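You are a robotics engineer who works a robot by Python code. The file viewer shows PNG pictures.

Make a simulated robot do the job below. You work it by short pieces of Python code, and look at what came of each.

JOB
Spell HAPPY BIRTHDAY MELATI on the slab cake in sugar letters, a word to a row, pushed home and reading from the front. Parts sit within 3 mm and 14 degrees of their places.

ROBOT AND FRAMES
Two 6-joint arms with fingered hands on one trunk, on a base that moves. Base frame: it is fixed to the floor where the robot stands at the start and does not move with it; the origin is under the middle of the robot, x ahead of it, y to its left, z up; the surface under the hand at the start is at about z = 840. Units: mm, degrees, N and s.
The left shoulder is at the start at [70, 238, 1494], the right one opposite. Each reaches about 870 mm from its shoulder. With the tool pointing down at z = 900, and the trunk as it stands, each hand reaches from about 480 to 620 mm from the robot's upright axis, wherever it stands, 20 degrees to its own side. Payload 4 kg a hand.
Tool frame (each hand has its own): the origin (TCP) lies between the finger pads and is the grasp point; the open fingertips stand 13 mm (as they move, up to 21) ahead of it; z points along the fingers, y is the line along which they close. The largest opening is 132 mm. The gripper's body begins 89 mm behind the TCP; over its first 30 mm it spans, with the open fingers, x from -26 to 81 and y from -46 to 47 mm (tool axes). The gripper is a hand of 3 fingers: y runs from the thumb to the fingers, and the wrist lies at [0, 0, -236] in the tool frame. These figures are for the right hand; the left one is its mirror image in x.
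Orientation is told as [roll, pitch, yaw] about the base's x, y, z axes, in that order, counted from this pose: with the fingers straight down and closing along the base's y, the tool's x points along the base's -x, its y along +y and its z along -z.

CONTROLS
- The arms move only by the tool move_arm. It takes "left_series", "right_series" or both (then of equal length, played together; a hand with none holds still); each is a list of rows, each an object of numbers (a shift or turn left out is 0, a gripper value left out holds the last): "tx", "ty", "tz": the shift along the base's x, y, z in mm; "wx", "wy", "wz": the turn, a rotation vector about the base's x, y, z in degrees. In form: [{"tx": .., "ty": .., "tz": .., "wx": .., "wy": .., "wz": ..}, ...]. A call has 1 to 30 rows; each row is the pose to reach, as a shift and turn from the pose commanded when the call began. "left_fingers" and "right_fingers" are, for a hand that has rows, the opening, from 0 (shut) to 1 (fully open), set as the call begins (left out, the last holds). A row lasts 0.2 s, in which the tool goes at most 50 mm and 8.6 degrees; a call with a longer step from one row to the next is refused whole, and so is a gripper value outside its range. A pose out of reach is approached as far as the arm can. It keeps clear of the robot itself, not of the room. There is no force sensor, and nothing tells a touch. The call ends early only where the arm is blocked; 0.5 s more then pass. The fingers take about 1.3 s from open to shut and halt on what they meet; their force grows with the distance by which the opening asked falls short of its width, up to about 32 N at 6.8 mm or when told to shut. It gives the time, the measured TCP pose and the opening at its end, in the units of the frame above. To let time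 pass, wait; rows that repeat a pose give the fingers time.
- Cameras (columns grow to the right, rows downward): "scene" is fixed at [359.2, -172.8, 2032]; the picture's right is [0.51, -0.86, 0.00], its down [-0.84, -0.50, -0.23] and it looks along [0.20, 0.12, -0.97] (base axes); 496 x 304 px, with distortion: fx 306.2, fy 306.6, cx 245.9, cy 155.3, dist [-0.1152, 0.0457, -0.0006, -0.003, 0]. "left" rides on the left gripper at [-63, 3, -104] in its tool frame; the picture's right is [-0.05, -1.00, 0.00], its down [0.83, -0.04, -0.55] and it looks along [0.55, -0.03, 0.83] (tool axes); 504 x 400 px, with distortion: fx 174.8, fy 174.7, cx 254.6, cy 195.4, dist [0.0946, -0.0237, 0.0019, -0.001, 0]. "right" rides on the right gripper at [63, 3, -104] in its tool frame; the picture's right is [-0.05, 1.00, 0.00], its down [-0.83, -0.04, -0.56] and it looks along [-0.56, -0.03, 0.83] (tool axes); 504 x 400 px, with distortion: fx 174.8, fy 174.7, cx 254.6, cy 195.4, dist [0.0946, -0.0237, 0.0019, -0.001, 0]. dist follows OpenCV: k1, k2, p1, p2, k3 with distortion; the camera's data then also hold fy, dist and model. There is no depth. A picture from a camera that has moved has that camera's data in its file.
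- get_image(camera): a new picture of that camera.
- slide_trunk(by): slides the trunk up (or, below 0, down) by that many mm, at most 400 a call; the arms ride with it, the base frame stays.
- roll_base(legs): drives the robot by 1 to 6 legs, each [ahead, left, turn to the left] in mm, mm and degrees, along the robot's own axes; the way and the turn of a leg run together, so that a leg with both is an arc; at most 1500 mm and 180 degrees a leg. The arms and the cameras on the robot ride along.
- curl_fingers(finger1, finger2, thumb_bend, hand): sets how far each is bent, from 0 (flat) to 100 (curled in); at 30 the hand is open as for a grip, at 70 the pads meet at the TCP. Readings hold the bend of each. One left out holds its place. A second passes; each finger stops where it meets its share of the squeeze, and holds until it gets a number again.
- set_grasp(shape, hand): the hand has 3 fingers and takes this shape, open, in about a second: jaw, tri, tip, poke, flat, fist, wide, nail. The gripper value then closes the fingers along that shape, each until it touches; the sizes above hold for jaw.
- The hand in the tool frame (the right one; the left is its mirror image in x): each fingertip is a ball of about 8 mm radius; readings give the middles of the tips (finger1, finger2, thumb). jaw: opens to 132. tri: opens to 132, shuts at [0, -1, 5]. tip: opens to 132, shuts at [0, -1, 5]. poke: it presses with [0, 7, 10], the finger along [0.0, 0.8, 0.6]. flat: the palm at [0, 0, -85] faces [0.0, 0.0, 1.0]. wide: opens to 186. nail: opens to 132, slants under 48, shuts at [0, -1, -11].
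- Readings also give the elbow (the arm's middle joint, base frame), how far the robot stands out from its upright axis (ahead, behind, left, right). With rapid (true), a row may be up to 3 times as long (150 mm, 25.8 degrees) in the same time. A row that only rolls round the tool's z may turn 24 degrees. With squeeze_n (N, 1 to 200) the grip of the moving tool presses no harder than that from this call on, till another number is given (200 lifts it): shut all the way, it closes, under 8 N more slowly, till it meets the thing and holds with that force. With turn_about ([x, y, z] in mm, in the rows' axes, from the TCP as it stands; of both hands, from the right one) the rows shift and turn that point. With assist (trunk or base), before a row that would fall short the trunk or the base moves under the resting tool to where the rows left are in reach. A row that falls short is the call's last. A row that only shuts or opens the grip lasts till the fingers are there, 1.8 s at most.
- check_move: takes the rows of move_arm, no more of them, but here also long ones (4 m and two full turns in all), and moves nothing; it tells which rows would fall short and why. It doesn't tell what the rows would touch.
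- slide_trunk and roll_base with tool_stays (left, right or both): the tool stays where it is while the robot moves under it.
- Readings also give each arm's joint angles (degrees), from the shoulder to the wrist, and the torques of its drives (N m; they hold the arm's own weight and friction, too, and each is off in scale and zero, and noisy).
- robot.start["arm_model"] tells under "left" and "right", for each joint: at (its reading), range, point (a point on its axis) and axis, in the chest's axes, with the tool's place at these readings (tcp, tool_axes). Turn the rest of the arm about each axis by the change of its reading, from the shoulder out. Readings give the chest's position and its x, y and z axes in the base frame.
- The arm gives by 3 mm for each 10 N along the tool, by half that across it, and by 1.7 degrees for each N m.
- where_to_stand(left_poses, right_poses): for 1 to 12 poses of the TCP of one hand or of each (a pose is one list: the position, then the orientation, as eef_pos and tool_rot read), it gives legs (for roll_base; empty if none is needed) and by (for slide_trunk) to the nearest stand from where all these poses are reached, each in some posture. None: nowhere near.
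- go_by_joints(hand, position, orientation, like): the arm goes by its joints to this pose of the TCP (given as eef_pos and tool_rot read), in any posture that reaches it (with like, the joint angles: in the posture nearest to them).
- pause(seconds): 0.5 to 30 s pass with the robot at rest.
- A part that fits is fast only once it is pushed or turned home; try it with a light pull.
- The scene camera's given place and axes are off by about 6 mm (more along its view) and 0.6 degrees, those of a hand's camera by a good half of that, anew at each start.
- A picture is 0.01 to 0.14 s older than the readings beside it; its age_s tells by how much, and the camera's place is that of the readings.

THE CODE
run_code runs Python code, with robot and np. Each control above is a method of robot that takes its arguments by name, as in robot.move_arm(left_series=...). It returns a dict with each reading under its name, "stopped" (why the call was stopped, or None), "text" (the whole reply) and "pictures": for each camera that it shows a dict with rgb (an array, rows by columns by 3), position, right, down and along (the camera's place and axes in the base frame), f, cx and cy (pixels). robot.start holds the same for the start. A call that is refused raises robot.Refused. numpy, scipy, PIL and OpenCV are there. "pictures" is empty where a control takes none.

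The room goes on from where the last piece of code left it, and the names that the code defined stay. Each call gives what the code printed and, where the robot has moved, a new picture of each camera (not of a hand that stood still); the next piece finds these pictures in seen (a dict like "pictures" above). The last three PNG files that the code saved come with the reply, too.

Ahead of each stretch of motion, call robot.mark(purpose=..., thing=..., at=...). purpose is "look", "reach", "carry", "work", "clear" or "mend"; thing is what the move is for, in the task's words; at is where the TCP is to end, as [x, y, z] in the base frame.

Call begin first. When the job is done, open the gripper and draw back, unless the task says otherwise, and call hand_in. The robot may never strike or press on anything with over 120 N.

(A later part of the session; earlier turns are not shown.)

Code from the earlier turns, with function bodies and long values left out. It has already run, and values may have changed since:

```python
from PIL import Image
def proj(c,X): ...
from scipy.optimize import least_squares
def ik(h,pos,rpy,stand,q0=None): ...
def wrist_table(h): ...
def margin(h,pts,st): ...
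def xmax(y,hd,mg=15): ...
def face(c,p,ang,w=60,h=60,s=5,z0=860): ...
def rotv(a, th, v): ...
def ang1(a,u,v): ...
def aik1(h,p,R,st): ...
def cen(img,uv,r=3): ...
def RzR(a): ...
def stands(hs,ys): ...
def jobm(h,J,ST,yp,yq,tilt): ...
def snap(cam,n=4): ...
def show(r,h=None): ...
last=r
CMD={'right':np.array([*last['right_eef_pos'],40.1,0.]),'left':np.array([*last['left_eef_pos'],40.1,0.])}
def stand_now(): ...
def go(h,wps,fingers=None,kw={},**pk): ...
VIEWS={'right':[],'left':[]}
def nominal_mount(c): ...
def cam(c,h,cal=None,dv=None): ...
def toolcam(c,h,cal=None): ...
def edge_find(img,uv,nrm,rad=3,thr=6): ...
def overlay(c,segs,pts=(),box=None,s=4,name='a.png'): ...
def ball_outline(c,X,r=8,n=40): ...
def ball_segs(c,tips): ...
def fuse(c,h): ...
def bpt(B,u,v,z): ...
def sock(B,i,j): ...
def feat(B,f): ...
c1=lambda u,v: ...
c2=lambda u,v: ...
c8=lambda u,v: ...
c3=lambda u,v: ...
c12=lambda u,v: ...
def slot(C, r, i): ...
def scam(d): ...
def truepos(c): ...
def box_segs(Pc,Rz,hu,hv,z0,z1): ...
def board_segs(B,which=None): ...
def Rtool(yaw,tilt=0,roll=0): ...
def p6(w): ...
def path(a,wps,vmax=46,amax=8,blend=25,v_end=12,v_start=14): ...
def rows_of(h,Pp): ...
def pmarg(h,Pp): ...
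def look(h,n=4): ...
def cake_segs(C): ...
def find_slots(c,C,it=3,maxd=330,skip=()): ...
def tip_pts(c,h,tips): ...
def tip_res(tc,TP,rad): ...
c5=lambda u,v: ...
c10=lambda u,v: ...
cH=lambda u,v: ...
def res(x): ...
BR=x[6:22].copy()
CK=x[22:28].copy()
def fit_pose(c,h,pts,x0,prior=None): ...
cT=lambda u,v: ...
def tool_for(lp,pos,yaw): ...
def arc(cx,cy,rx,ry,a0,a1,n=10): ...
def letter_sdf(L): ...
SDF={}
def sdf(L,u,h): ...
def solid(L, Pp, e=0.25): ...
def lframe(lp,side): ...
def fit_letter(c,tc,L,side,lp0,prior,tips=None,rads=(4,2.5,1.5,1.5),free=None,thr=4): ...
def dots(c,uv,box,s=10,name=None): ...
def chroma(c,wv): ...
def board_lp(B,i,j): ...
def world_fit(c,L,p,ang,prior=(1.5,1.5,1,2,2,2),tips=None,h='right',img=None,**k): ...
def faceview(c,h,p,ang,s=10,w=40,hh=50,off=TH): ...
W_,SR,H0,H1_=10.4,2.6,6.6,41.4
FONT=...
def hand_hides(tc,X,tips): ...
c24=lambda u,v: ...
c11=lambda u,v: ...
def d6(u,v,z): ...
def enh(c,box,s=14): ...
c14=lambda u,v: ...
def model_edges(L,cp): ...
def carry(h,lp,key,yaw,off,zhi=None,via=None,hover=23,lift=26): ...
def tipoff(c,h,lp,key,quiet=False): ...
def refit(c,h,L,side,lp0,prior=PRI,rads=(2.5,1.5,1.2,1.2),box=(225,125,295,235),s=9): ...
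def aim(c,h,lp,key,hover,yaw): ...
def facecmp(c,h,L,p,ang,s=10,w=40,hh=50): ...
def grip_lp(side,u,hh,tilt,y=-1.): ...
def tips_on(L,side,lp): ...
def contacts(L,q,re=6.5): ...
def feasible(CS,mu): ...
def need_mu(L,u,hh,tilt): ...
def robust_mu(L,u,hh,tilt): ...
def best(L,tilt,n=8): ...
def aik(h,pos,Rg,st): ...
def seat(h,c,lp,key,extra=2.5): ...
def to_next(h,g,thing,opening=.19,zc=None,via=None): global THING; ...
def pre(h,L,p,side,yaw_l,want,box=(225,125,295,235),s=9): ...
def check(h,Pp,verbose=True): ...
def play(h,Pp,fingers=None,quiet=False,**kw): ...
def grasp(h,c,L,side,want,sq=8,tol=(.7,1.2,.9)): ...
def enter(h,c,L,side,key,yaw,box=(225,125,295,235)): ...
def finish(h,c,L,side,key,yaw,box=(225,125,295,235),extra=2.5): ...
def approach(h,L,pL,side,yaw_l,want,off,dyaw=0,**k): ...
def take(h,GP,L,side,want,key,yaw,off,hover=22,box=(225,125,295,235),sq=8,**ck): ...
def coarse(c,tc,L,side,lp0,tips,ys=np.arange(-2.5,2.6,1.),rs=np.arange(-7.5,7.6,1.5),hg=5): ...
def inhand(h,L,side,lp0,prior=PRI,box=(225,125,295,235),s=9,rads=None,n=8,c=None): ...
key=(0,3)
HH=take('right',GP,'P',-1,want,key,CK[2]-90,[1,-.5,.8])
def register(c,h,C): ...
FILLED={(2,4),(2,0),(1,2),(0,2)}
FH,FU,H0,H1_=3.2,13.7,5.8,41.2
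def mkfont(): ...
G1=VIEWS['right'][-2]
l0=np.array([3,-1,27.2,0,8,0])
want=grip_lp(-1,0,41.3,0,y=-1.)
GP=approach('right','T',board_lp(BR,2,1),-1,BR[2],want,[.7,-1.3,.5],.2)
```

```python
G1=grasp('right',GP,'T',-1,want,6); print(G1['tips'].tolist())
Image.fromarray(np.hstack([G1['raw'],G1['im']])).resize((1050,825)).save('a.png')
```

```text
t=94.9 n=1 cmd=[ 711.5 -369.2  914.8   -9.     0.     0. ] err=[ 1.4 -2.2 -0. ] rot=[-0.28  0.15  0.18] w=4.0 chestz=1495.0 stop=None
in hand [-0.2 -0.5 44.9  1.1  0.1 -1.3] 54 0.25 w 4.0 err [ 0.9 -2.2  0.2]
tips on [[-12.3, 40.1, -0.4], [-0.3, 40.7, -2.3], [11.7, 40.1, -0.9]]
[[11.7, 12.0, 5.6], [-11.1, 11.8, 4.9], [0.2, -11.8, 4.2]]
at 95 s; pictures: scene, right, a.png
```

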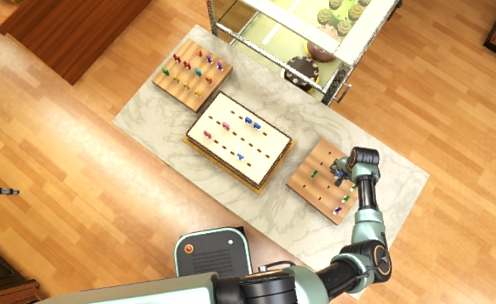

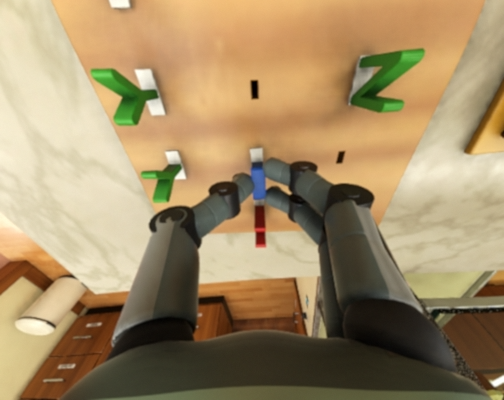

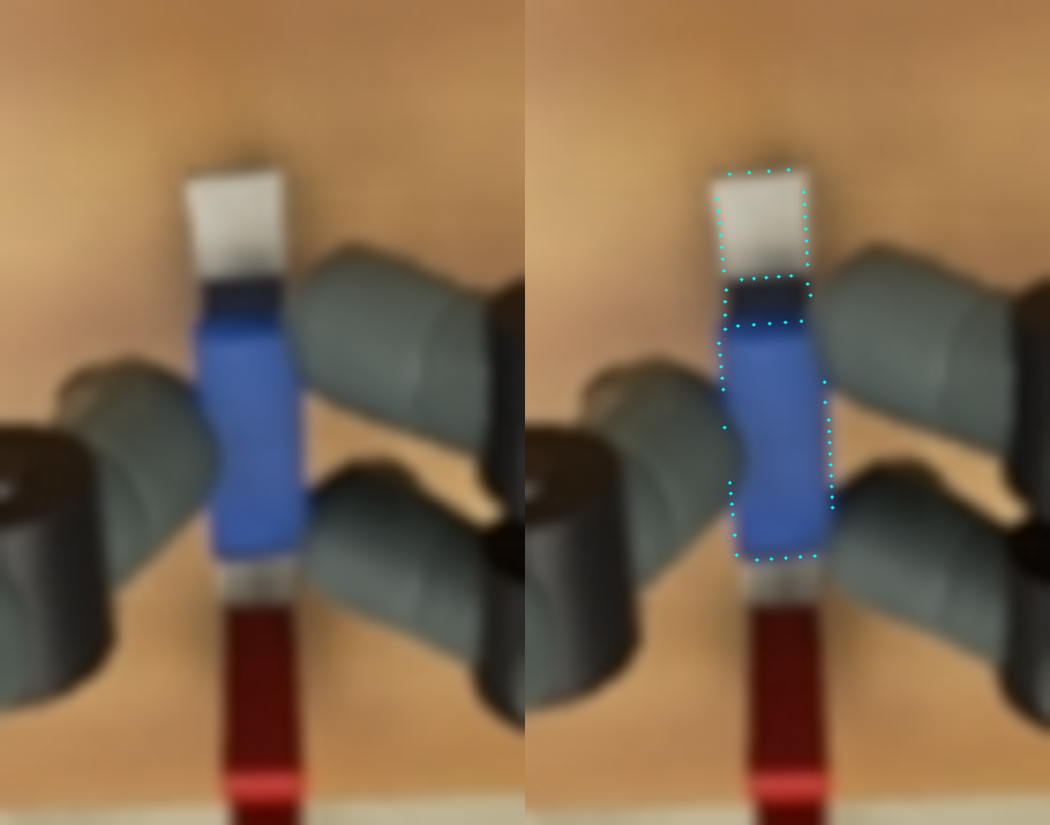

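```python
key=(1,3); lpc=np.array([0,-.3,45,.5,0,0])
r=carry('right',lpc,key,CK[2]-90,np.array([.8,-1,1.]),hover=22.5)
HH=inhand('right','T',-1,lpc); register(HH,'right',CK); tipoff(HH,'right',HH['lp'],key); print(HH['tips'].tolist())
Image.fromarray(np.hstack([HH['raw'],HH['im']])).resize((840,660)).save('a.png')
```

```text
t=99.0 n=18 cmd=[645.4  49.  976.9 -94.9   0.   -0.5] err=[ 1.4 -0.6  0.7] rot=[0.11 0.09 0.29] w=4.2 chestz=1494.4 stop=None
in hand [-0.3 -0.9 45.1  1.7 -0.1 -1.1] 54 0.16 w 4.2 err [ 0.7 -0.2  0.4]
slots 4 dv [ 0.   0.3  0.3 -0.  -0.  -0. ] max 0.07
top [ 0.3  0.8 66.1] foot [-0.8  0.8 22.1] tip [-1.2  0.8  4.1] yaw 1.4
[[11.7, 12.0, 5.6], [-11.1, 11.8, 4.9], [0.2, -11.8, 4.2]]
at 99 s; pictures: scene, right, a.png
```

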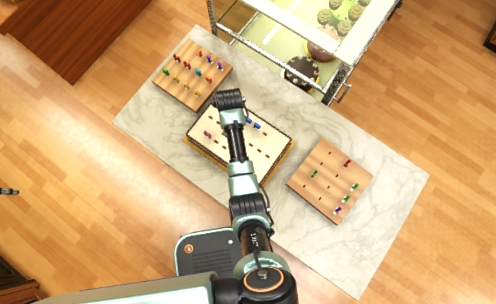

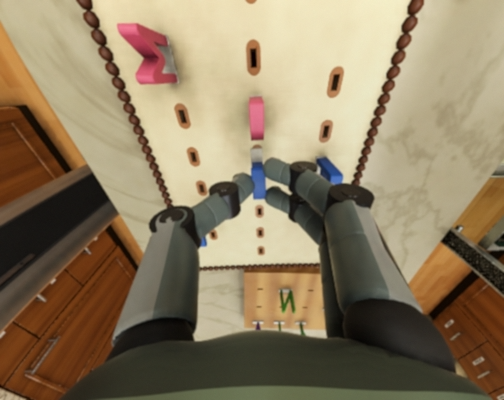

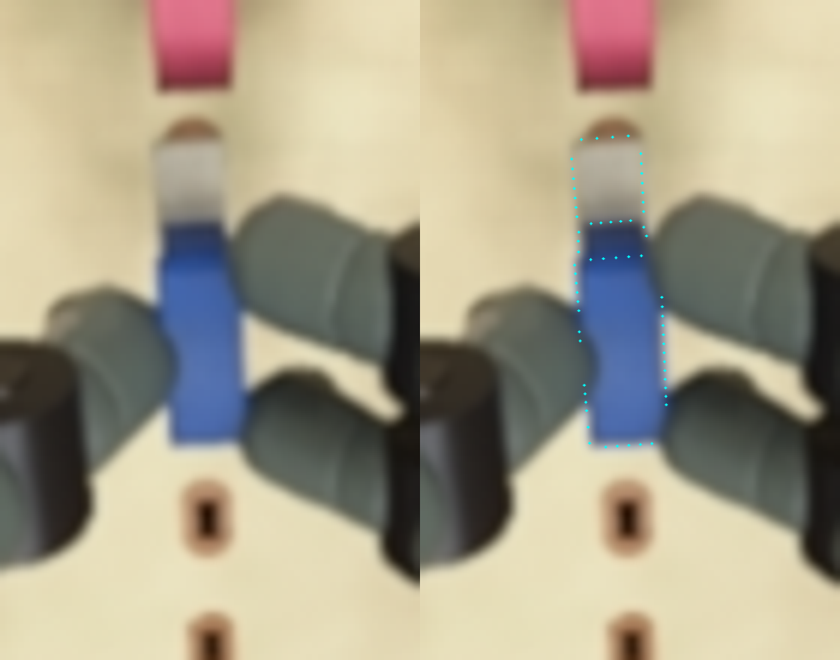

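```python
K=finish('right',HH,'T',-1,key,CK[2]-90,extra=2); FILLED.add(key)
st=stand_now()
for t in (25,30,35): print(t,best('Y',t))
for ij,key_ in (((1,0),(1,7)),((2,0),(0,4)),((2,0),(1,7)),((1,0),(0,4))):
  for tilt in (-25,-30,-35):
    lp=grip_lp(-1,3.5,34,tilt)
    ps=np.array([tool_for(lp,board_lp(BR,*ij)+[0,0,z],BR[2]) for z in (0,30,66)]+[tool_for(lp,slot(CK,*key_)+[0,0,z],CK[2]-90) for z in (-3,25,45)])
    print(ij,key_,tilt,[(z,aik('right',ps[:,:3].copy(),np.array([Rtool(*p[3:]) for p in ps]),np.tile([*st[:3],z],(6,1)))[1].round(0).tolist()) for z in (1494,1460)])
```

```text
t=100.3 n=5 cmd=[645.1  48.2 968.3 -96.3   0.   -1.8] err=[-0.4 -0.1 -0.3] rot=[0.2  0.31 0.18] w=4.2 chestz=1494.4 stop=None
in hand [-0.3 -0.8 45.3  1.6 -0.1 -1.6] 55 0.17 w 4.2 err [-0.3 -0.3  0.1]
slots 4 dv [ 0.3  0.3  0.2 -0.  -0.   0. ] max 0.13
top [-0.8 -0.2 57. ] foot [-0.9 -0.1 13. ] tip [-0.9 -0.1 -5. ] yaw 0.4
entered dz -0.4
t=102.4 n=5 cmd=[645.1  48.2 953.4 -96.3   0.   -1.8] err=[ 1.  -1.3  1.7] rot=[0.3  0.3  0.08] w=4.3 chestz=1494.4 stop=None
in hand [-0.2 -0.8 44.6  1.8 -0.  -1.3] 56 0.27 w 4.3 err [-0.  -1.3  1.9]
slots 6 dv [ 0.8  1.   0.1 -0.  -0.   0.1] max 0.37
top [ 0.1 -0.5 44.3] foot [-0.1 -0.3  0.3] tip [ -0.2  -0.2 -17.7] yaw 0.1
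25 [0.41, 4.0, 35.5]
30 [0.31, 3.5, 34.0]
35 [0.22, 3.5, 34.0]
(1, 0) (1, 7) -25 [(1494, [11.0, 2.0, -8.0, 10.0, 5.0, 2.0]), (1460, [0.0, -8.0, -17.0, 4.0, -1.0, -4.0])]
(1, 0) (1, 7) -30 [(1494, [13.0, 4.0, -6.0, 10.0, 5.0, 1.0]), (1460, [3.0, -6.0, -15.0, 4.0, -1.0, -4.0])]
(1, 0) (1, 7) -35 [(1494, [16.0, 6.0, -4.0, 10.0, 4.0, 1.0]), (1460, [5.0, -3.0, -12.0, 3.0, -1.0, -5.0])]
(2, 0) (0, 4) -25 [(1494, [18.0, 7.0, -5.0, -1.0, 4.0, 7.0]), (1460, [5.0, -5.0, -15.0, 5.0, 9.0, 7.0])]
(2, 0) (0, 4) -30 [(1494, [19.0, 8.0, -4.0, -6.0, -1.0, 2.0]), (1460, [6.0, -3.0, -13.0, -0.0, 4.0, 7.0])]
(2, 0) (0, 4) -35 [(1494, [21.0, 10.0, -2.0, -11.0, -6.0, -3.0]), (1460, [9.0, -1.0, -11.0, -5.0, -1.0, 2.0])]
(2, 0) (1, 7) -25 [(1494, [18.0, 7.0, -5.0, 10.0, 5.0, 2.0]), (1460, [5.0, -5.0, -15.0, 4.0, -1.0, -4.0])]
(2, 0) (1, 7) -30 [(1494, [19.0, 8.0, -4.0, 10.0, 5.0, 1.0]), (1460, [6.0, -3.0, -13.0, 4.0, -1.0, -4.0])]
(2, 0) (1, 7) -35 [(1494, [21.0, 10.0, -2.0, 10.0, 4.0, 1.0]), (1460, [9.0, -1.0, -11.0, 3.0, -1.0, -5.0])]
(1, 0) (0, 4) -25 [(1494, [11.0, 2.0, -8.0, -1.0, 4.0, 7.0]), (1460, [0.0, -8.0, -17.0, 5.0, 9.0, 7.0])]
(1, 0) (0, 4) -30 [(1494, [13.0, 4.0, -6.0, -6.0, -1.0, 2.0]), (1460, [3.0, -6.0, -15.0, -0.0, 4.0, 7.0])]
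(1, 0) (0, 4) -35 [(1494, [16.0, 6.0, -4.0, -11.0, -6.0, -3.0]), (1460, [5.0, -3.0, -12.0, -5.0, -1.0, 2.0])]
at 102 s; pictures: scene, right
```

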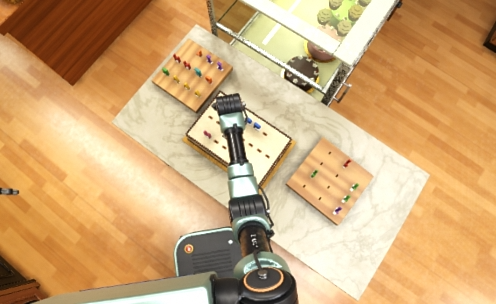

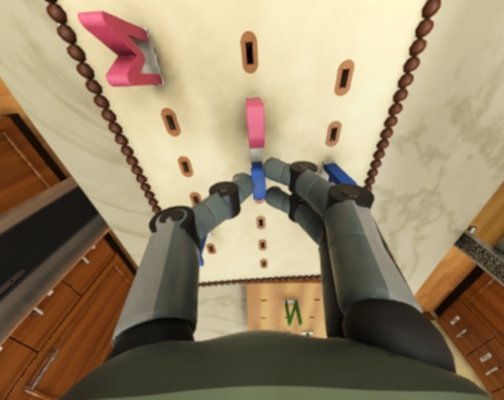

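```python
want=grip_lp(-1,3.5,34.4,-33,y=-.7); print(np.array(tips_on('Y',-1,want)).tolist())
pL=board_lp(BR,1,0); g=tool_for(want,pL,BR[2]); g[:3]-=[.8,-1.8,.5]; g[3]-=.2
A=CMD['right'].copy(); zc=985
w1=A.copy(); w1[2]=992; w2=np.r_[680,-200,980,-45,-8,0]; w3=np.r_[670,-370,950,-12,-22,0]; w4=g+[0,0,30,0,0,0]
Pp=np.vstack([A,path(A,[w1,w2,w3,w4,g],blend=[18,45,45,16],v_start=12,v_end=10)]); print(pmarg('right',Pp)[1].round(0))
THING='sugar letter Y'; robot.mark(purpose='reach',thing=THING,at=g[:3].round(0).tolist())
r=play('right',Pp,fingers=.19)
GP=pre('right','Y',pL,-1,BR[2],want)
Image.fromarray(np.hstack([GP['raw'],GP['im']])).resize((1050,825)).save('a.png')
```

```text
[[-6.5, 27.7, 0.8], [3.3, 34.7, 0.3], [13.7, 40.8, 0.7]]
[21. 22. 21. 18. 16. 15. 15. 16. 18. 22. 25. 19. 14.  9.  5.  5.  7. 12. 15.]
t=107.4 n=19 cmd=[ 645.5 -434.9  907.2   -9.   -33.     0. ] err=[ 1.3 -1.8 -1. ] rot=[-0.32  0.15 -0.03] w=23.1 chestz=1494.3 stop=None
want [21.7 -0.7 31.5  0.  33.   0. ] by arm [21.7 -0.8 30.6 -0.4 32.9 -0.1] fit [21.4 -1.2 30.7 -0.2 32.7  0.1] 54 0.2 err [ 1.4 -1.6 -0.3]
tips on [[-6.0, 26.9, 0.9], [3.8, 33.9, -0.6], [14.2, 39.8, 1.4]]
at 107 s; pictures: scene, right, a.png
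```

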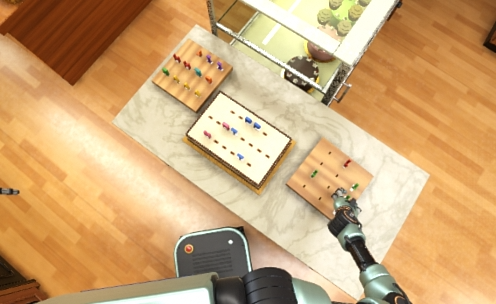

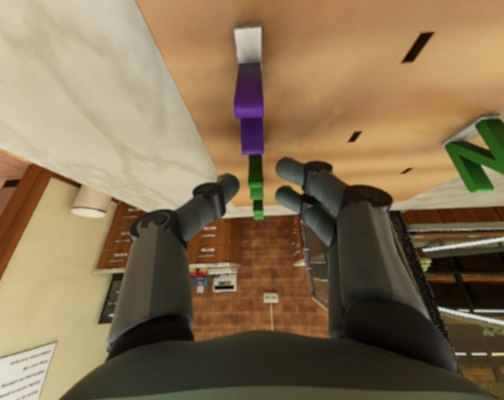

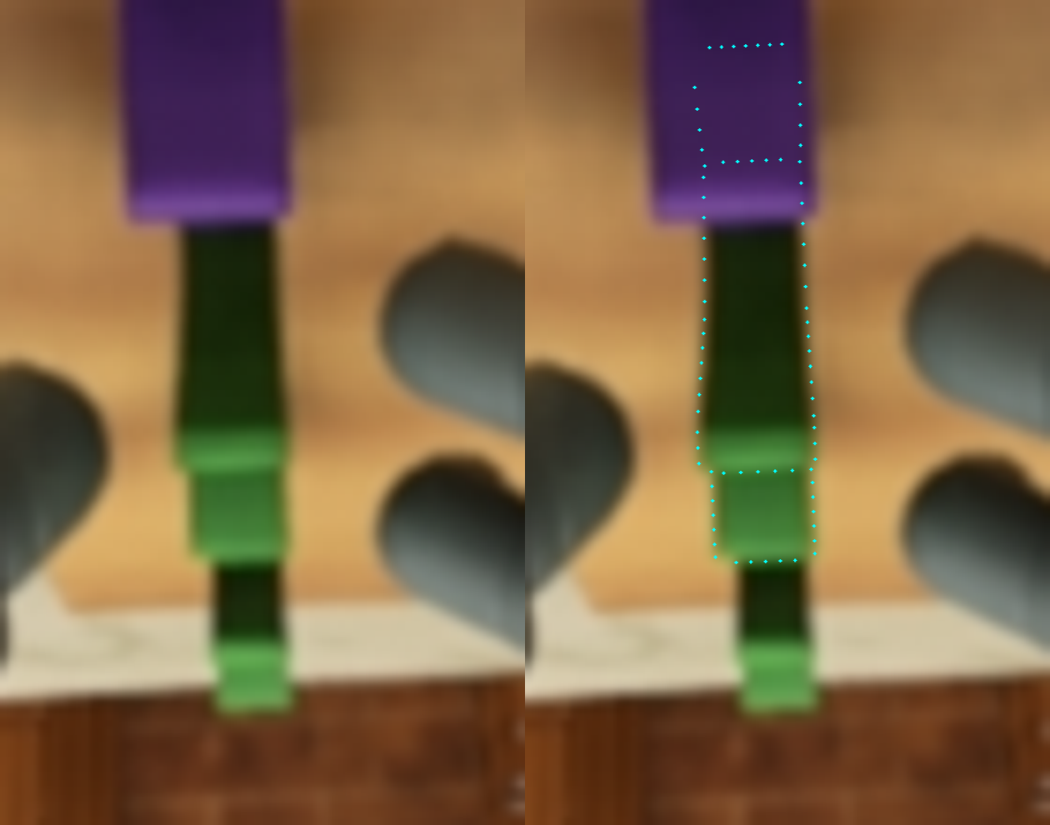

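```python
G1=grasp('right',GP,'Y',-1,want,6,tol=(.6,1.2,.6)); print(G1['tips'].tolist())
Image.fromarray(np.hstack([G1['raw'],G1['im']])).resize((840,660)).save('a.png')
key=(1,7); lpc=G1['lp'].copy(); A=CMD['right'].copy(); p=tool_for(np.r_[lpc[0],-.7,lpc[2],0,lpc[4],0],slot(CK,*key)+[0,0,23],CK[2]-90); p[:3]-=[.6,-1,.3]
Pp=path(A,[A+[0,0,40,0,0,0],np.r_[660,-370,965,-20,-26,0],np.r_[650,-280,982,-48,-26,0],np.r_[p[0]+2,-170,984,-88,-31,0],p+[0,-3,12,0,0,0],p],blend=[14,30,30,25,8],v_start=10,v_end=10); print(pmarg('right',Pp)[1].round(0)); check('right',Pp);
```

```text
t=109.9 n=1 cmd=[ 645.2 -435.3  907.9   -9.   -33.     0. ] err=[ 1.1 -0.5 -0.7] rot=[-0.32  0.15 -0.03] w=4.6 chestz=1494.3 stop=None
in hand [21.5 -0.3 31.   1.  32.7 -0.2] 55 0.17 w 4.6 err [ 1.9 -0.8  0.1]
tips on [[-6.2, 27.2, 0.8], [3.6, 34.2, -0.3], [14.0, 40.2, 1.2]]
[[11.5, 12.4, 5.0], [-12.5, 12.2, 6.0], [0.1, -10.9, 3.9]]
[13.  8.  3.  3.  5.  8. 12. 17. 21. 16. 12.  8.  5.  3.  3.  3.  4.  5.]
every row is in reach
right fingertips at the last pose, as now bent (base frame): [[646.0, -99.0, 960.0], [645.0, -120.0, 972.0], [623.0, -107.0, 968.0]]
at 110 s; pictures: scene, right, a.png
```

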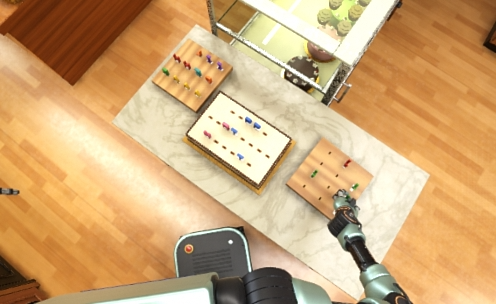

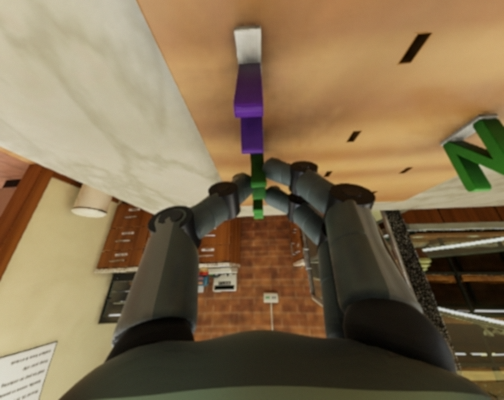

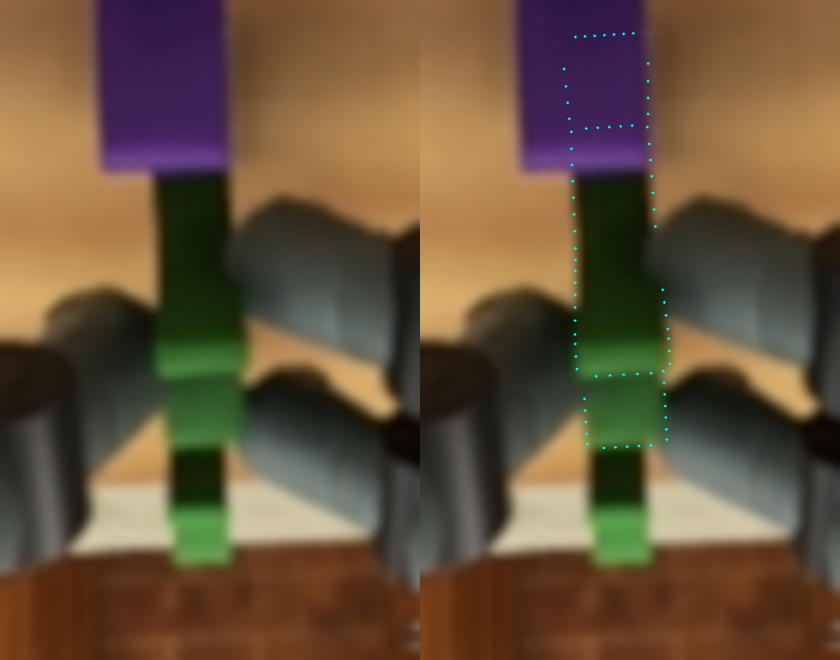

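```python
robot.mark(purpose='carry',thing=THING,at=(p[:3]-[0,0,23]).round(0).tolist())
r=play('right',Pp); BY=(225,115,295,225)
HH=inhand('right','Y',-1,lpc,box=BY); register(HH,'right',CK); tipoff(HH,'right',HH['lp'],key); print(HH['tips'].tolist())
Image.fromarray(np.hstack([HH['raw'],HH['im']])).resize((1050,825)).save('a.png')
```

```text
t=114.5 n=18 cmd=[ 633.3 -104.2  970.8  -94.9  -32.7    0. ] err=[-0.4 -1.7  0.6] rot=[0.11 0.16 0.08] w=4.7 chestz=1494.8 stop=None
in hand [21.9  1.6 31.4 -3.9 33.4 -1. ] 62 0.3 w 4.7 err [-0.7 -1.2  0.8]
slots 2 dv [-0.1 -0.4  0.2 -0.   0.1  0.1] max 0.14
top [-1.5 -1.2 67.1] foot [ 0.9 -0.5 23.2] tip [ 1.8 -0.3  5.2] yaw 2.2
[[12.5, 10.8, 4.6], [-12.0, 11.8, 5.0], [0.1, -10.9, 3.9]]
at 115 s; pictures: scene, right, a.png
```

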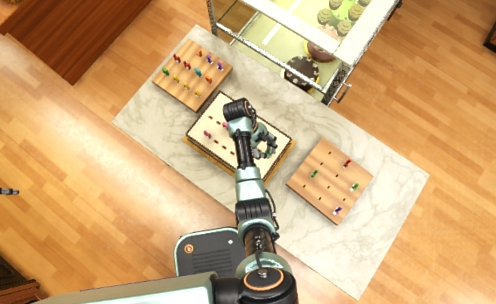

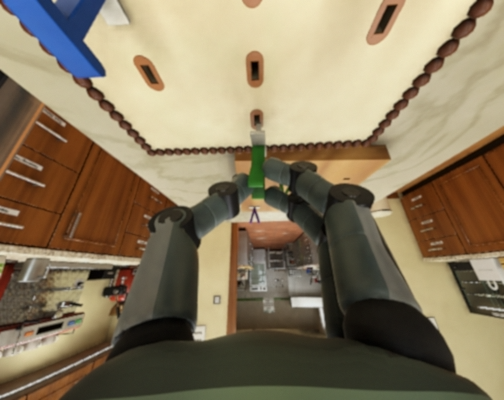

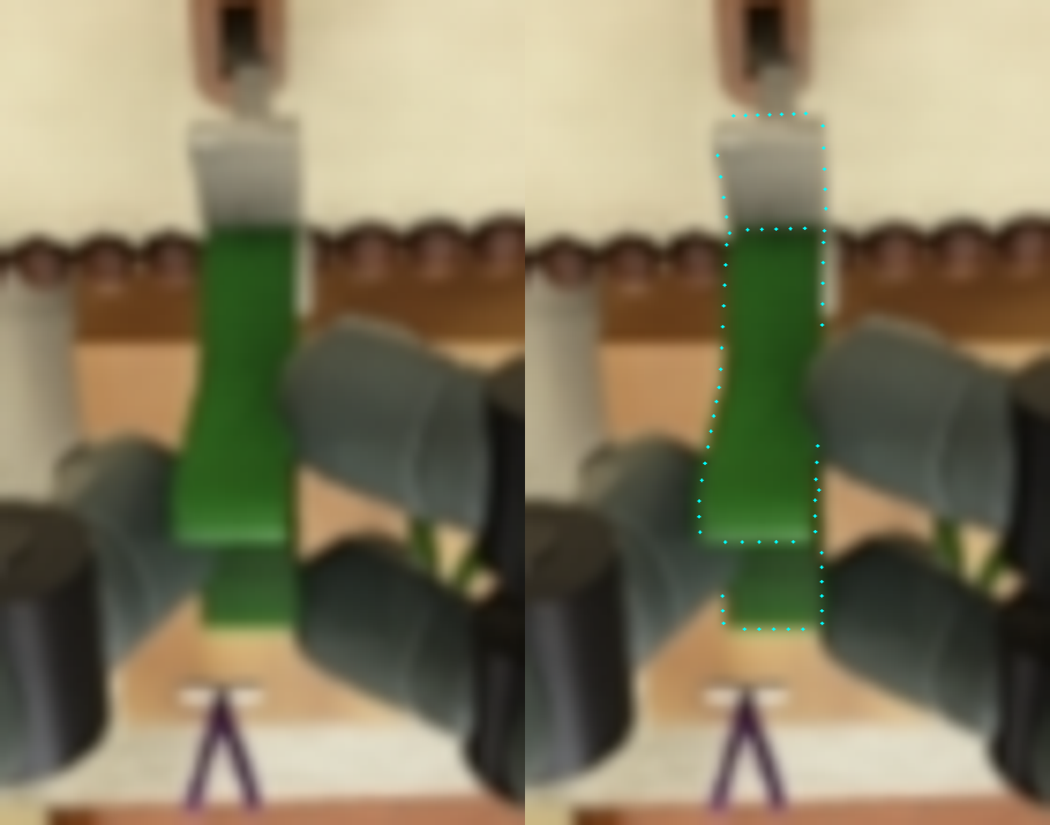

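```python
K=finish('right',HH,'Y',-1,key,CK[2]-90,box=BY,extra=2); FILLED.add(key)
Image.fromarray(np.hstack([VIEWS['right'][-2]['im'],K['im']])).resize((840,660)).save('a.png')
```

```text
t=116.1 n=6 cmd=[ 634.6 -103.2  961.2  -95.   -33.5    3.8] err=[ 2.1 -1.6  1.4] rot=[0.2  0.19 0.01] w=4.9 chestz=1494.8 stop=None
in hand [21.7  0.9 31.8 -2.5 34.1 -1.3] 66 0.29 w 4.9 err [ 1.5 -1.9  1.5]
slots 2 dv [-0.3  0.6 -0.1  0.   0.1  0.7] max 0.49
top [ 2.2 -0.4 57.7] foot [ 1.1  0.2 13.7] tip [ 0.6  0.5 -4.3] yaw 0.4
entered dz 0.4
t=117.5 n=5 cmd=[ 634.6 -103.2  945.5  -95.   -33.5    3.8] err=[ 1.7 -0.9  1.9] rot=[0.19 0.1  0.07] w=5.1 chestz=1494.6 stop=None
in hand [22.1  0.8 30.8 -2.4 34.7 -1.2] 67 0.34 w 5.1 err [ 1.1 -0.8  1.6]
slots 1 dv [-0.2 -1.2  1.6  0.   0.   0. ] max 0.04
top [ 1.9 -0.7 44.4] foot [0.9 0.4 0.5] tip [  0.4   0.9 -17.5] yaw -0.3
at 117 s; pictures: scene, right, a.png
```

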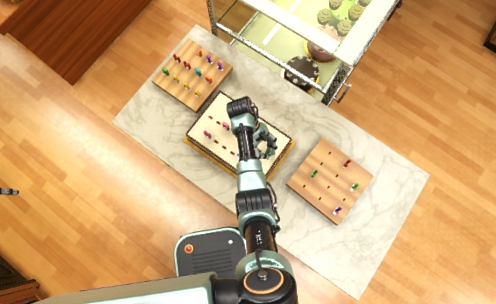

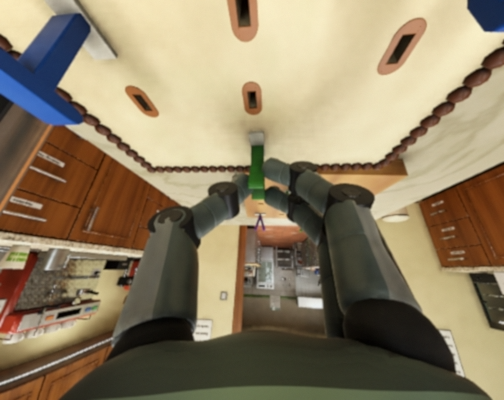

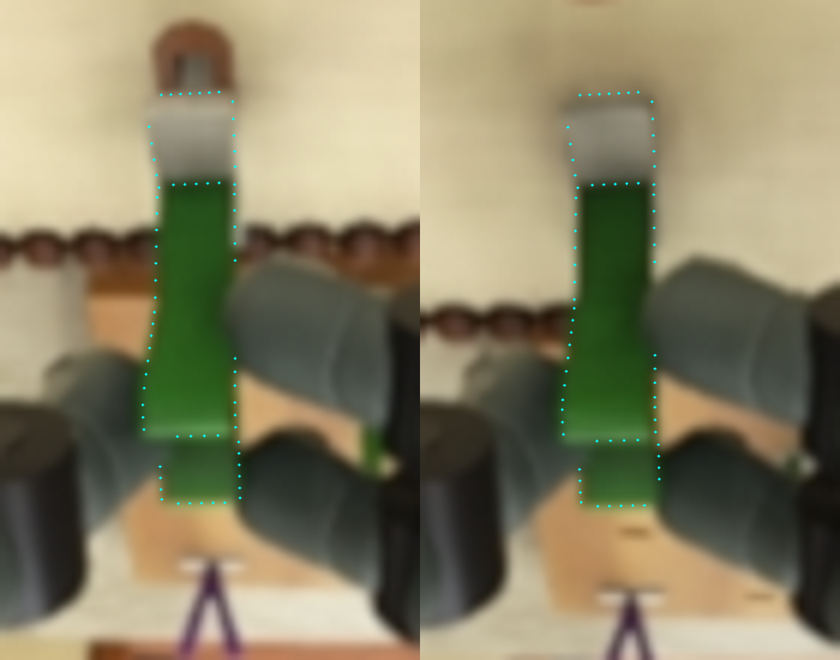

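```python
want=grip_lp(-1,3.5,34.6,-32,y=-.5); print(np.array(tips_on('Y',-1,want)).tolist())
pL=board_lp(BR,2,0); g=tool_for(want,pL,BR[2]); g[:3]-=[1.3,-1.6,-.3]; g[3]-=.1
A=CMD['right'].copy()
w1=A+[0,0,40,0,0,0]; w2=np.r_[670,-240,980,-58,-28,0]; w3=np.r_[700,-385,952,-14,-28,0]; w4=g+[0,0,32,0,0,0]
Pp=np.vstack([A,path(A,[w1,w2,w3,w4,g],blend=[10,45,30,16],v_start=12,v_end=10)]); print(pmarg('right',Pp)[1].round(0))
robot.mark(purpose='reach',thing=THING,at=g[:3].round(0).tolist())
r=play('right',Pp,fingers=.19)
GP=pre('right','Y',pL,-1,BR[2],want,box=BY); assert np.abs(GP['lp'][:3]-want[:3]).max()<3
G1=grasp('right',GP,'Y',-1,want,6,tol=(.6,1.2,.6)); print(G1['tips'].tolist())
Image.fromarray(np.hstack([GP['im'],G1['im']])).resize((840,660)).save('a.png')
key=(0,4); lpc=G1['lp'].copy(); A=CMD['right'].copy(); p=tool_for(np.r_[lpc[0],0,lpc[2],0,lpc[4],0],slot(CK,*key)+[0,0,23+42],CK[2]-90); p[:3]-=[.3,-1,.5]
Pp=path(A,[A+[0,0,42,0,0,0],np.r_[712,-380,968,-20,-27,0],np.r_[712,-290,990,-45,-27,0],np.r_[p[0]+2,-150,1008,-85,-30,0],p],blend=[14,30,30,30],v_start=10,v_end=12); print(pmarg('right',Pp)[1].round(0)); check('right',Pp);
st=stand_now(); print([aik1('right',p[:3]-[0,0,42+dz],Rtool(*p[3:]),[*st[:3],st[3]-42])[1] for dz in (0,26)])
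```

```text
[[-6.6, 28.1, 0.7], [3.3, 34.9, 0.4], [13.8, 40.8, 0.8]]
[ 9.  7.  4.  2.  3.  6.  9. 13. 18. 24. 22. 18. 14. 11.  8.  8. 12. 17. 20.]
t=123.1 n=19 cmd=[ 700.4 -443.8  908.2   -8.9  -32.    -0. ] err=[ 1.  -1.3  1.3] rot=[-0.19  0.43 -0.08] w=25.3 chestz=1494.4 stop=None
want [21.3 -0.5 32.1  0.  32.   0. ] by arm [22.  -0.3 34.5 -0.3 31.6 -0.1] fit [21.8 -0.2 34.2  0.1 32.4 -0.2] 70 0.16 err [ 0.9 -1.5  2.1]
tips on [[-7.4, 30.1, 0.5], [2.4, 37.0, 2.2], [12.8, 42.9, 0.4]]
t=125.0 n=1 cmd=[ 701.  -443.7  906.5   -8.9  -32.    -0. ] err=[ 1.5 -1.6  1.5] rot=[-0.19  0.43  0.02] w=5.9 chestz=1494.3 stop=None
in hand [21.7  1.  31.4 -1.4 33.   0.9] 64 0.22 w 5.9 err [ 1.1 -0.9  1. ]
tips on [[-6.3, 27.6, 0.8], [3.4, 34.6, 0.1], [13.8, 40.6, 0.8]]
[[12.7, 11.5, 5.3], [-11.8, 11.8, 5.8], [0.3, -12.6, 4.1]]
[17. 12.  5.  6.  9. 13. 19. 25. 20. 15. 12.  9.  7.  7.  8.  4.  1.]
every row is in reach
right fingertips at the last pose, as now bent (base frame): [[717.0, -47.0, 1002.0], [714.0, -68.0, 1015.0], [692.0, -55.0, 1010.0]]
[np.float64(1.4), np.float64(-2.6)]
at 125 s; pictures: scene, right, a.png
```

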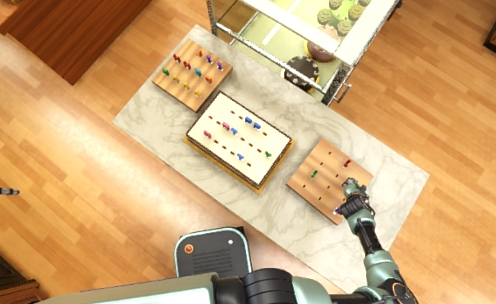

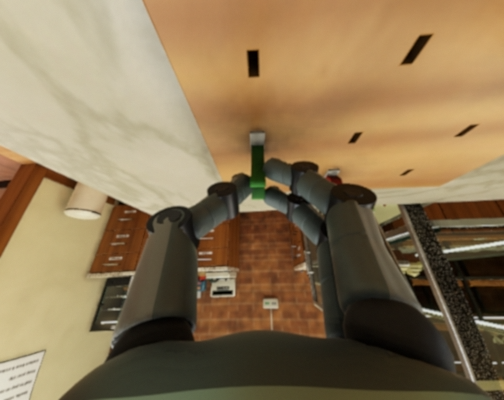

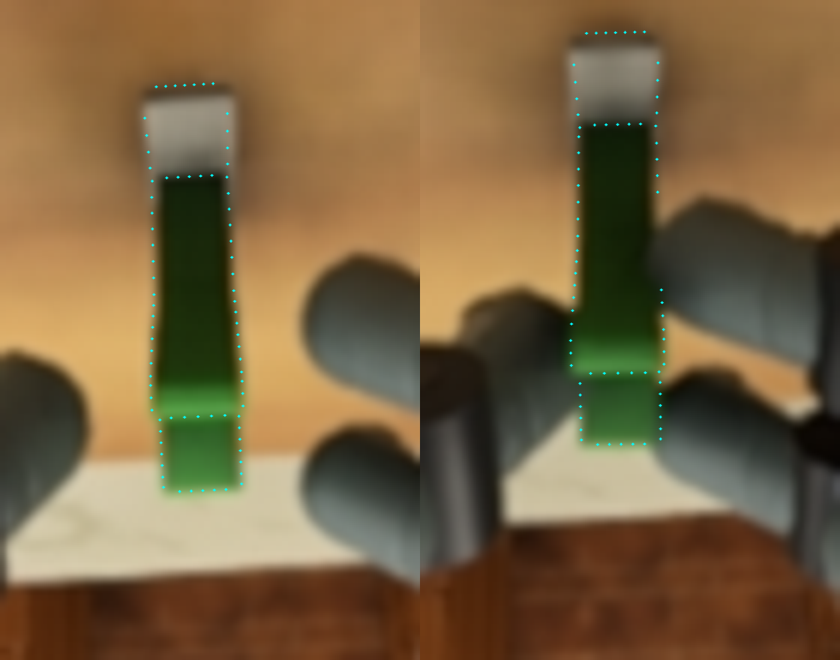

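```python
for sl in (55,65,75,85):
    o=[]
    for rx in (-4,0,3):
        for hv in (23,-3):
            pp=tool_for(np.r_[lpc[0],0,lpc[2],rx,lpc[4],0],slot(CK,*key)+[0,0,hv],CK[2]-90); o.append(float(aik1('right',pp[:3],Rtool(*pp[3:]),[*st[:3],st[3]-sl])[1]))
    print(sl,o)
```

```text
55 [-0.5, -4.4, 3.6, -0.4, 6.5, 2.5]
65 [0.9, -2.9, 5.0, 1.2, 6.3, 4.0]
75 [2.2, -1.4, 4.5, 2.7, 4.4, 5.6]
85 [3.4, 0.0, 2.6, 4.1, 2.7, 7.0]
at 125 s; pictures: none, as the robot has not moved
```

```python
p=tool_for(np.r_[lpc[0],.5,lpc[2],-1.5,lpc[4],0],slot(CK,*key)+[0,0,24+78],CK[2]-90); p[:3]-=[.3,-1,.5]
Pp=path(A,[A+[0,0,42,0,0,0],np.r_[712,-380,968,-20,-27,0],np.r_[712,-290,992,-45,-27,0],np.r_[p[0]+6,-160,1022,-80,-30,0],p],blend=[14,30,30,30],v_start=10,v_end=12); print(pmarg('right',Pp)[1].round(0))
robot.mark(purpose='carry',thing=THING,at=(p[:3]-[0,0,102]).round(0).tolist())
r=play('right',Pp)
def trunk(by):
    global last
    z0=last['chest position'][2]; last=robot.slide_trunk(by=by); show(last)
    for h in CMD: CMD[h][2]+=by
trunk(-78)
HH=inhand('right','Y',-1,lpc,box=BY); register(HH,'right',CK); tipoff(HH,'right',HH['lp'],key); print(HH['tips'].tolist())
Image.fromarray(np.hstack([HH['raw'],HH['im']])).resize((1050,825)).save('a.png')
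```

```text
[17. 12.  5.  6.  9. 13. 18. 24. 21. 15. 11.  7.  4.  3.  3.  3.  4.]
t=128.9 n=17 cmd=[ 704.3  -52.6 1050.   -94.4  -33.     1.7] err=[ 0.1 -2.3 -1.9] rot=[-0.08  0.18 -0.03] w=8.0 chestz=1494.5 stop=None
t 130.4 stopped None base [68.9, -137.2, 40.2] chest [71.7, -129.5, 1415.8]
left [21.4, 592.5, 990.9] [-0.1, 0.1, 40.1] w 131.9 q [6.9, 56.7, 0.0, 77.8, 56.1, -90.2, 79.8]
right [704.2, -54.4, 972.3] [-1.9, -33.0, -94.2] w 8.0 q [43.9, 2.5, 0.0, 45.2, -22.3, -112.2, 38.5]
in hand [21.6  2.2 31.3 -4.1 33.6  1.8] 59 0.22 w 8.0 err [-0.2 -1.3  1. ]
slots 3 dv [ 0.7 -0.6  0.3 -0.   0.1  0. ] max 0.3
top [-0.2 -1.4 68.8] foot [ 1.8 -0.9 24.8] tip [ 2.7 -0.8  6.9] yaw -0.9
[[12.7, 11.5, 5.3], [-11.5, 11.1, 5.0], [0.3, -12.6, 4.1]]
at 130 s; pictures: scene, right, left, a.png
```

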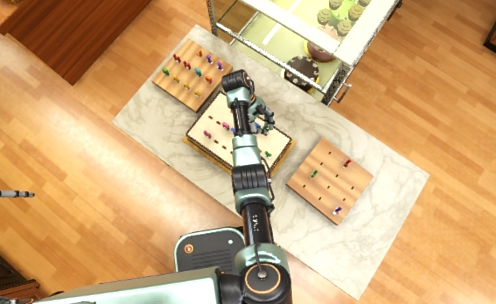

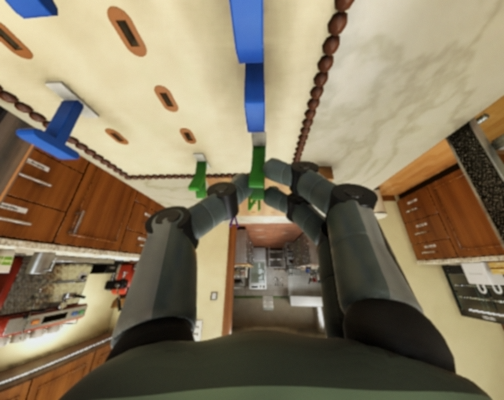

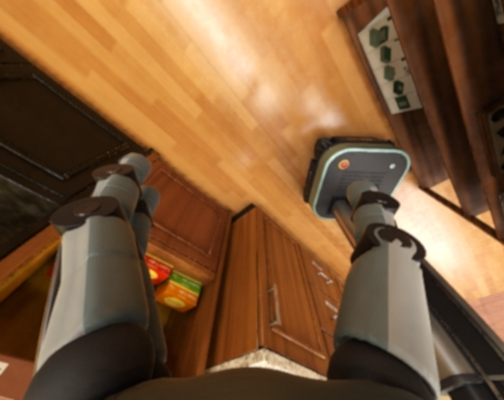

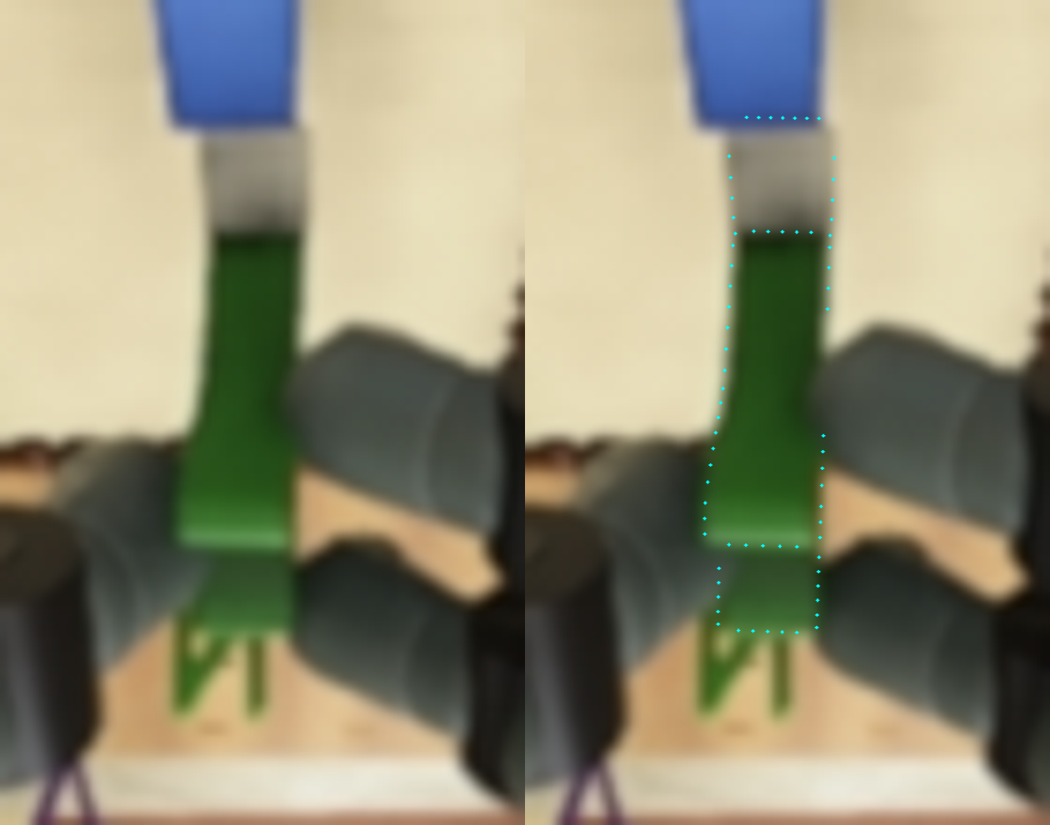

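```python
WORDS=['HAPPY','BIRTHDAY','MELATI']; CUR={}; ONBOARD={}
_hh=hand_hides
def hand_hides(tc,X,tips):
    hid=_hh(tc,X,tips); cc=CUR.get('cc')
    if cc is None: return hid
    Xw=X@cc['Rtool'].T+cc['ptool']; d=cc['position']-Xw; d/=np.linalg.norm(d,axis=1,keepdims=True); S=Xw[:,None]+d[:,None]*np.arange(8,100,1.)[None,:,None]
    for L,p,ang in [(WORDS[k[0]][k[1]],slot(CK,*k),CK[2]-90) for k in FILLED]+list(ONBOARD.values()):
        if np.linalg.norm(p[:2]-Xw.mean(0)[:2])<125 and np.linalg.norm(p[:2]-Xw.mean(0)[:2])>22 and L in FONT: hid|=solid(L,(S-p)@RzR(ang),e=-1.2).any(1)
    return hid
_inhand=inhand; _look=look
def look(h,n=4):
    c=_look(h,n); CUR['cc']=cam(c,h); return c
def inhand(h,L,side,lp0,c=None,**k):
    if c is not None: CUR['cc']=cam(c,h)
    return _inhand(h,L,side,lp0,c=c,**k)
inhand('right','Y',-1,HH['lp'],c=HH,box=BY); tipoff(HH,'right',HH['lp'],key)
K=finish('right',HH,'Y',-1,key,CK[2]-90,box=BY,extra=2); FILLED.add(key)
Image.fromarray(np.hstack([VIEWS['right'][-2]['im'],K['im']])).resize((840,660)).save('a.png')
```

```text
in hand [21.6  2.2 31.5 -4.1 34.   1.8] 59 0.18 w 8.0 err [-0.2 -1.3  1. ]
top [-0.2 -1.7 68.6] foot [ 1.8 -1.  24.7] tip [ 2.7 -0.7  6.7] yaw -0.9
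t=132.0 n=6 cmd=[704.4 -51.  960.9 -91.7 -33.9   5. ] err=[ 0.8 -1.3  0.7] rot=[ 0.19 -0.05  0.12] w=8.0 chestz=1415.8 stop=None
in hand [21.5  2.3 31.3 -4.1 34.3  1.8] 41 0.17 w 8.0 err [ 0.6 -1.8  0.5]
slots 3 dv [ 0.1 -0.2  1.  -0.   0.1  0. ] max 0.24
top [ 0.3 -0.4 57.9] foot [ 0.4 -0.  13.9] tip [ 0.5  0.1 -4.1] yaw 0.0
entered dz 0.2
t=133.3 n=5 cmd=[704.4 -51.  945.  -91.7 -33.9   5. ] err=[-0.2 -1.5  0.1] rot=[ 0.09 -0.04  0.12] w=8.1 chestz=1415.9 stop=None
in hand [21.5  0.2 30.2 -1.6 34.7  0.2] 31 0.18 w 8.1 err [-0.3 -1.6  1. ]
slots 4 dv [ 0.3 -1.2  0.9  0.   0.1  0. ] max 0.24
top [-0.3 -0.8 43.4] foot [-2.3 -0.3 -0.5] tip [ -3.1  -0.  -18.5] yaw 0.8
at 133 s; pictures: scene, right, a.png
```

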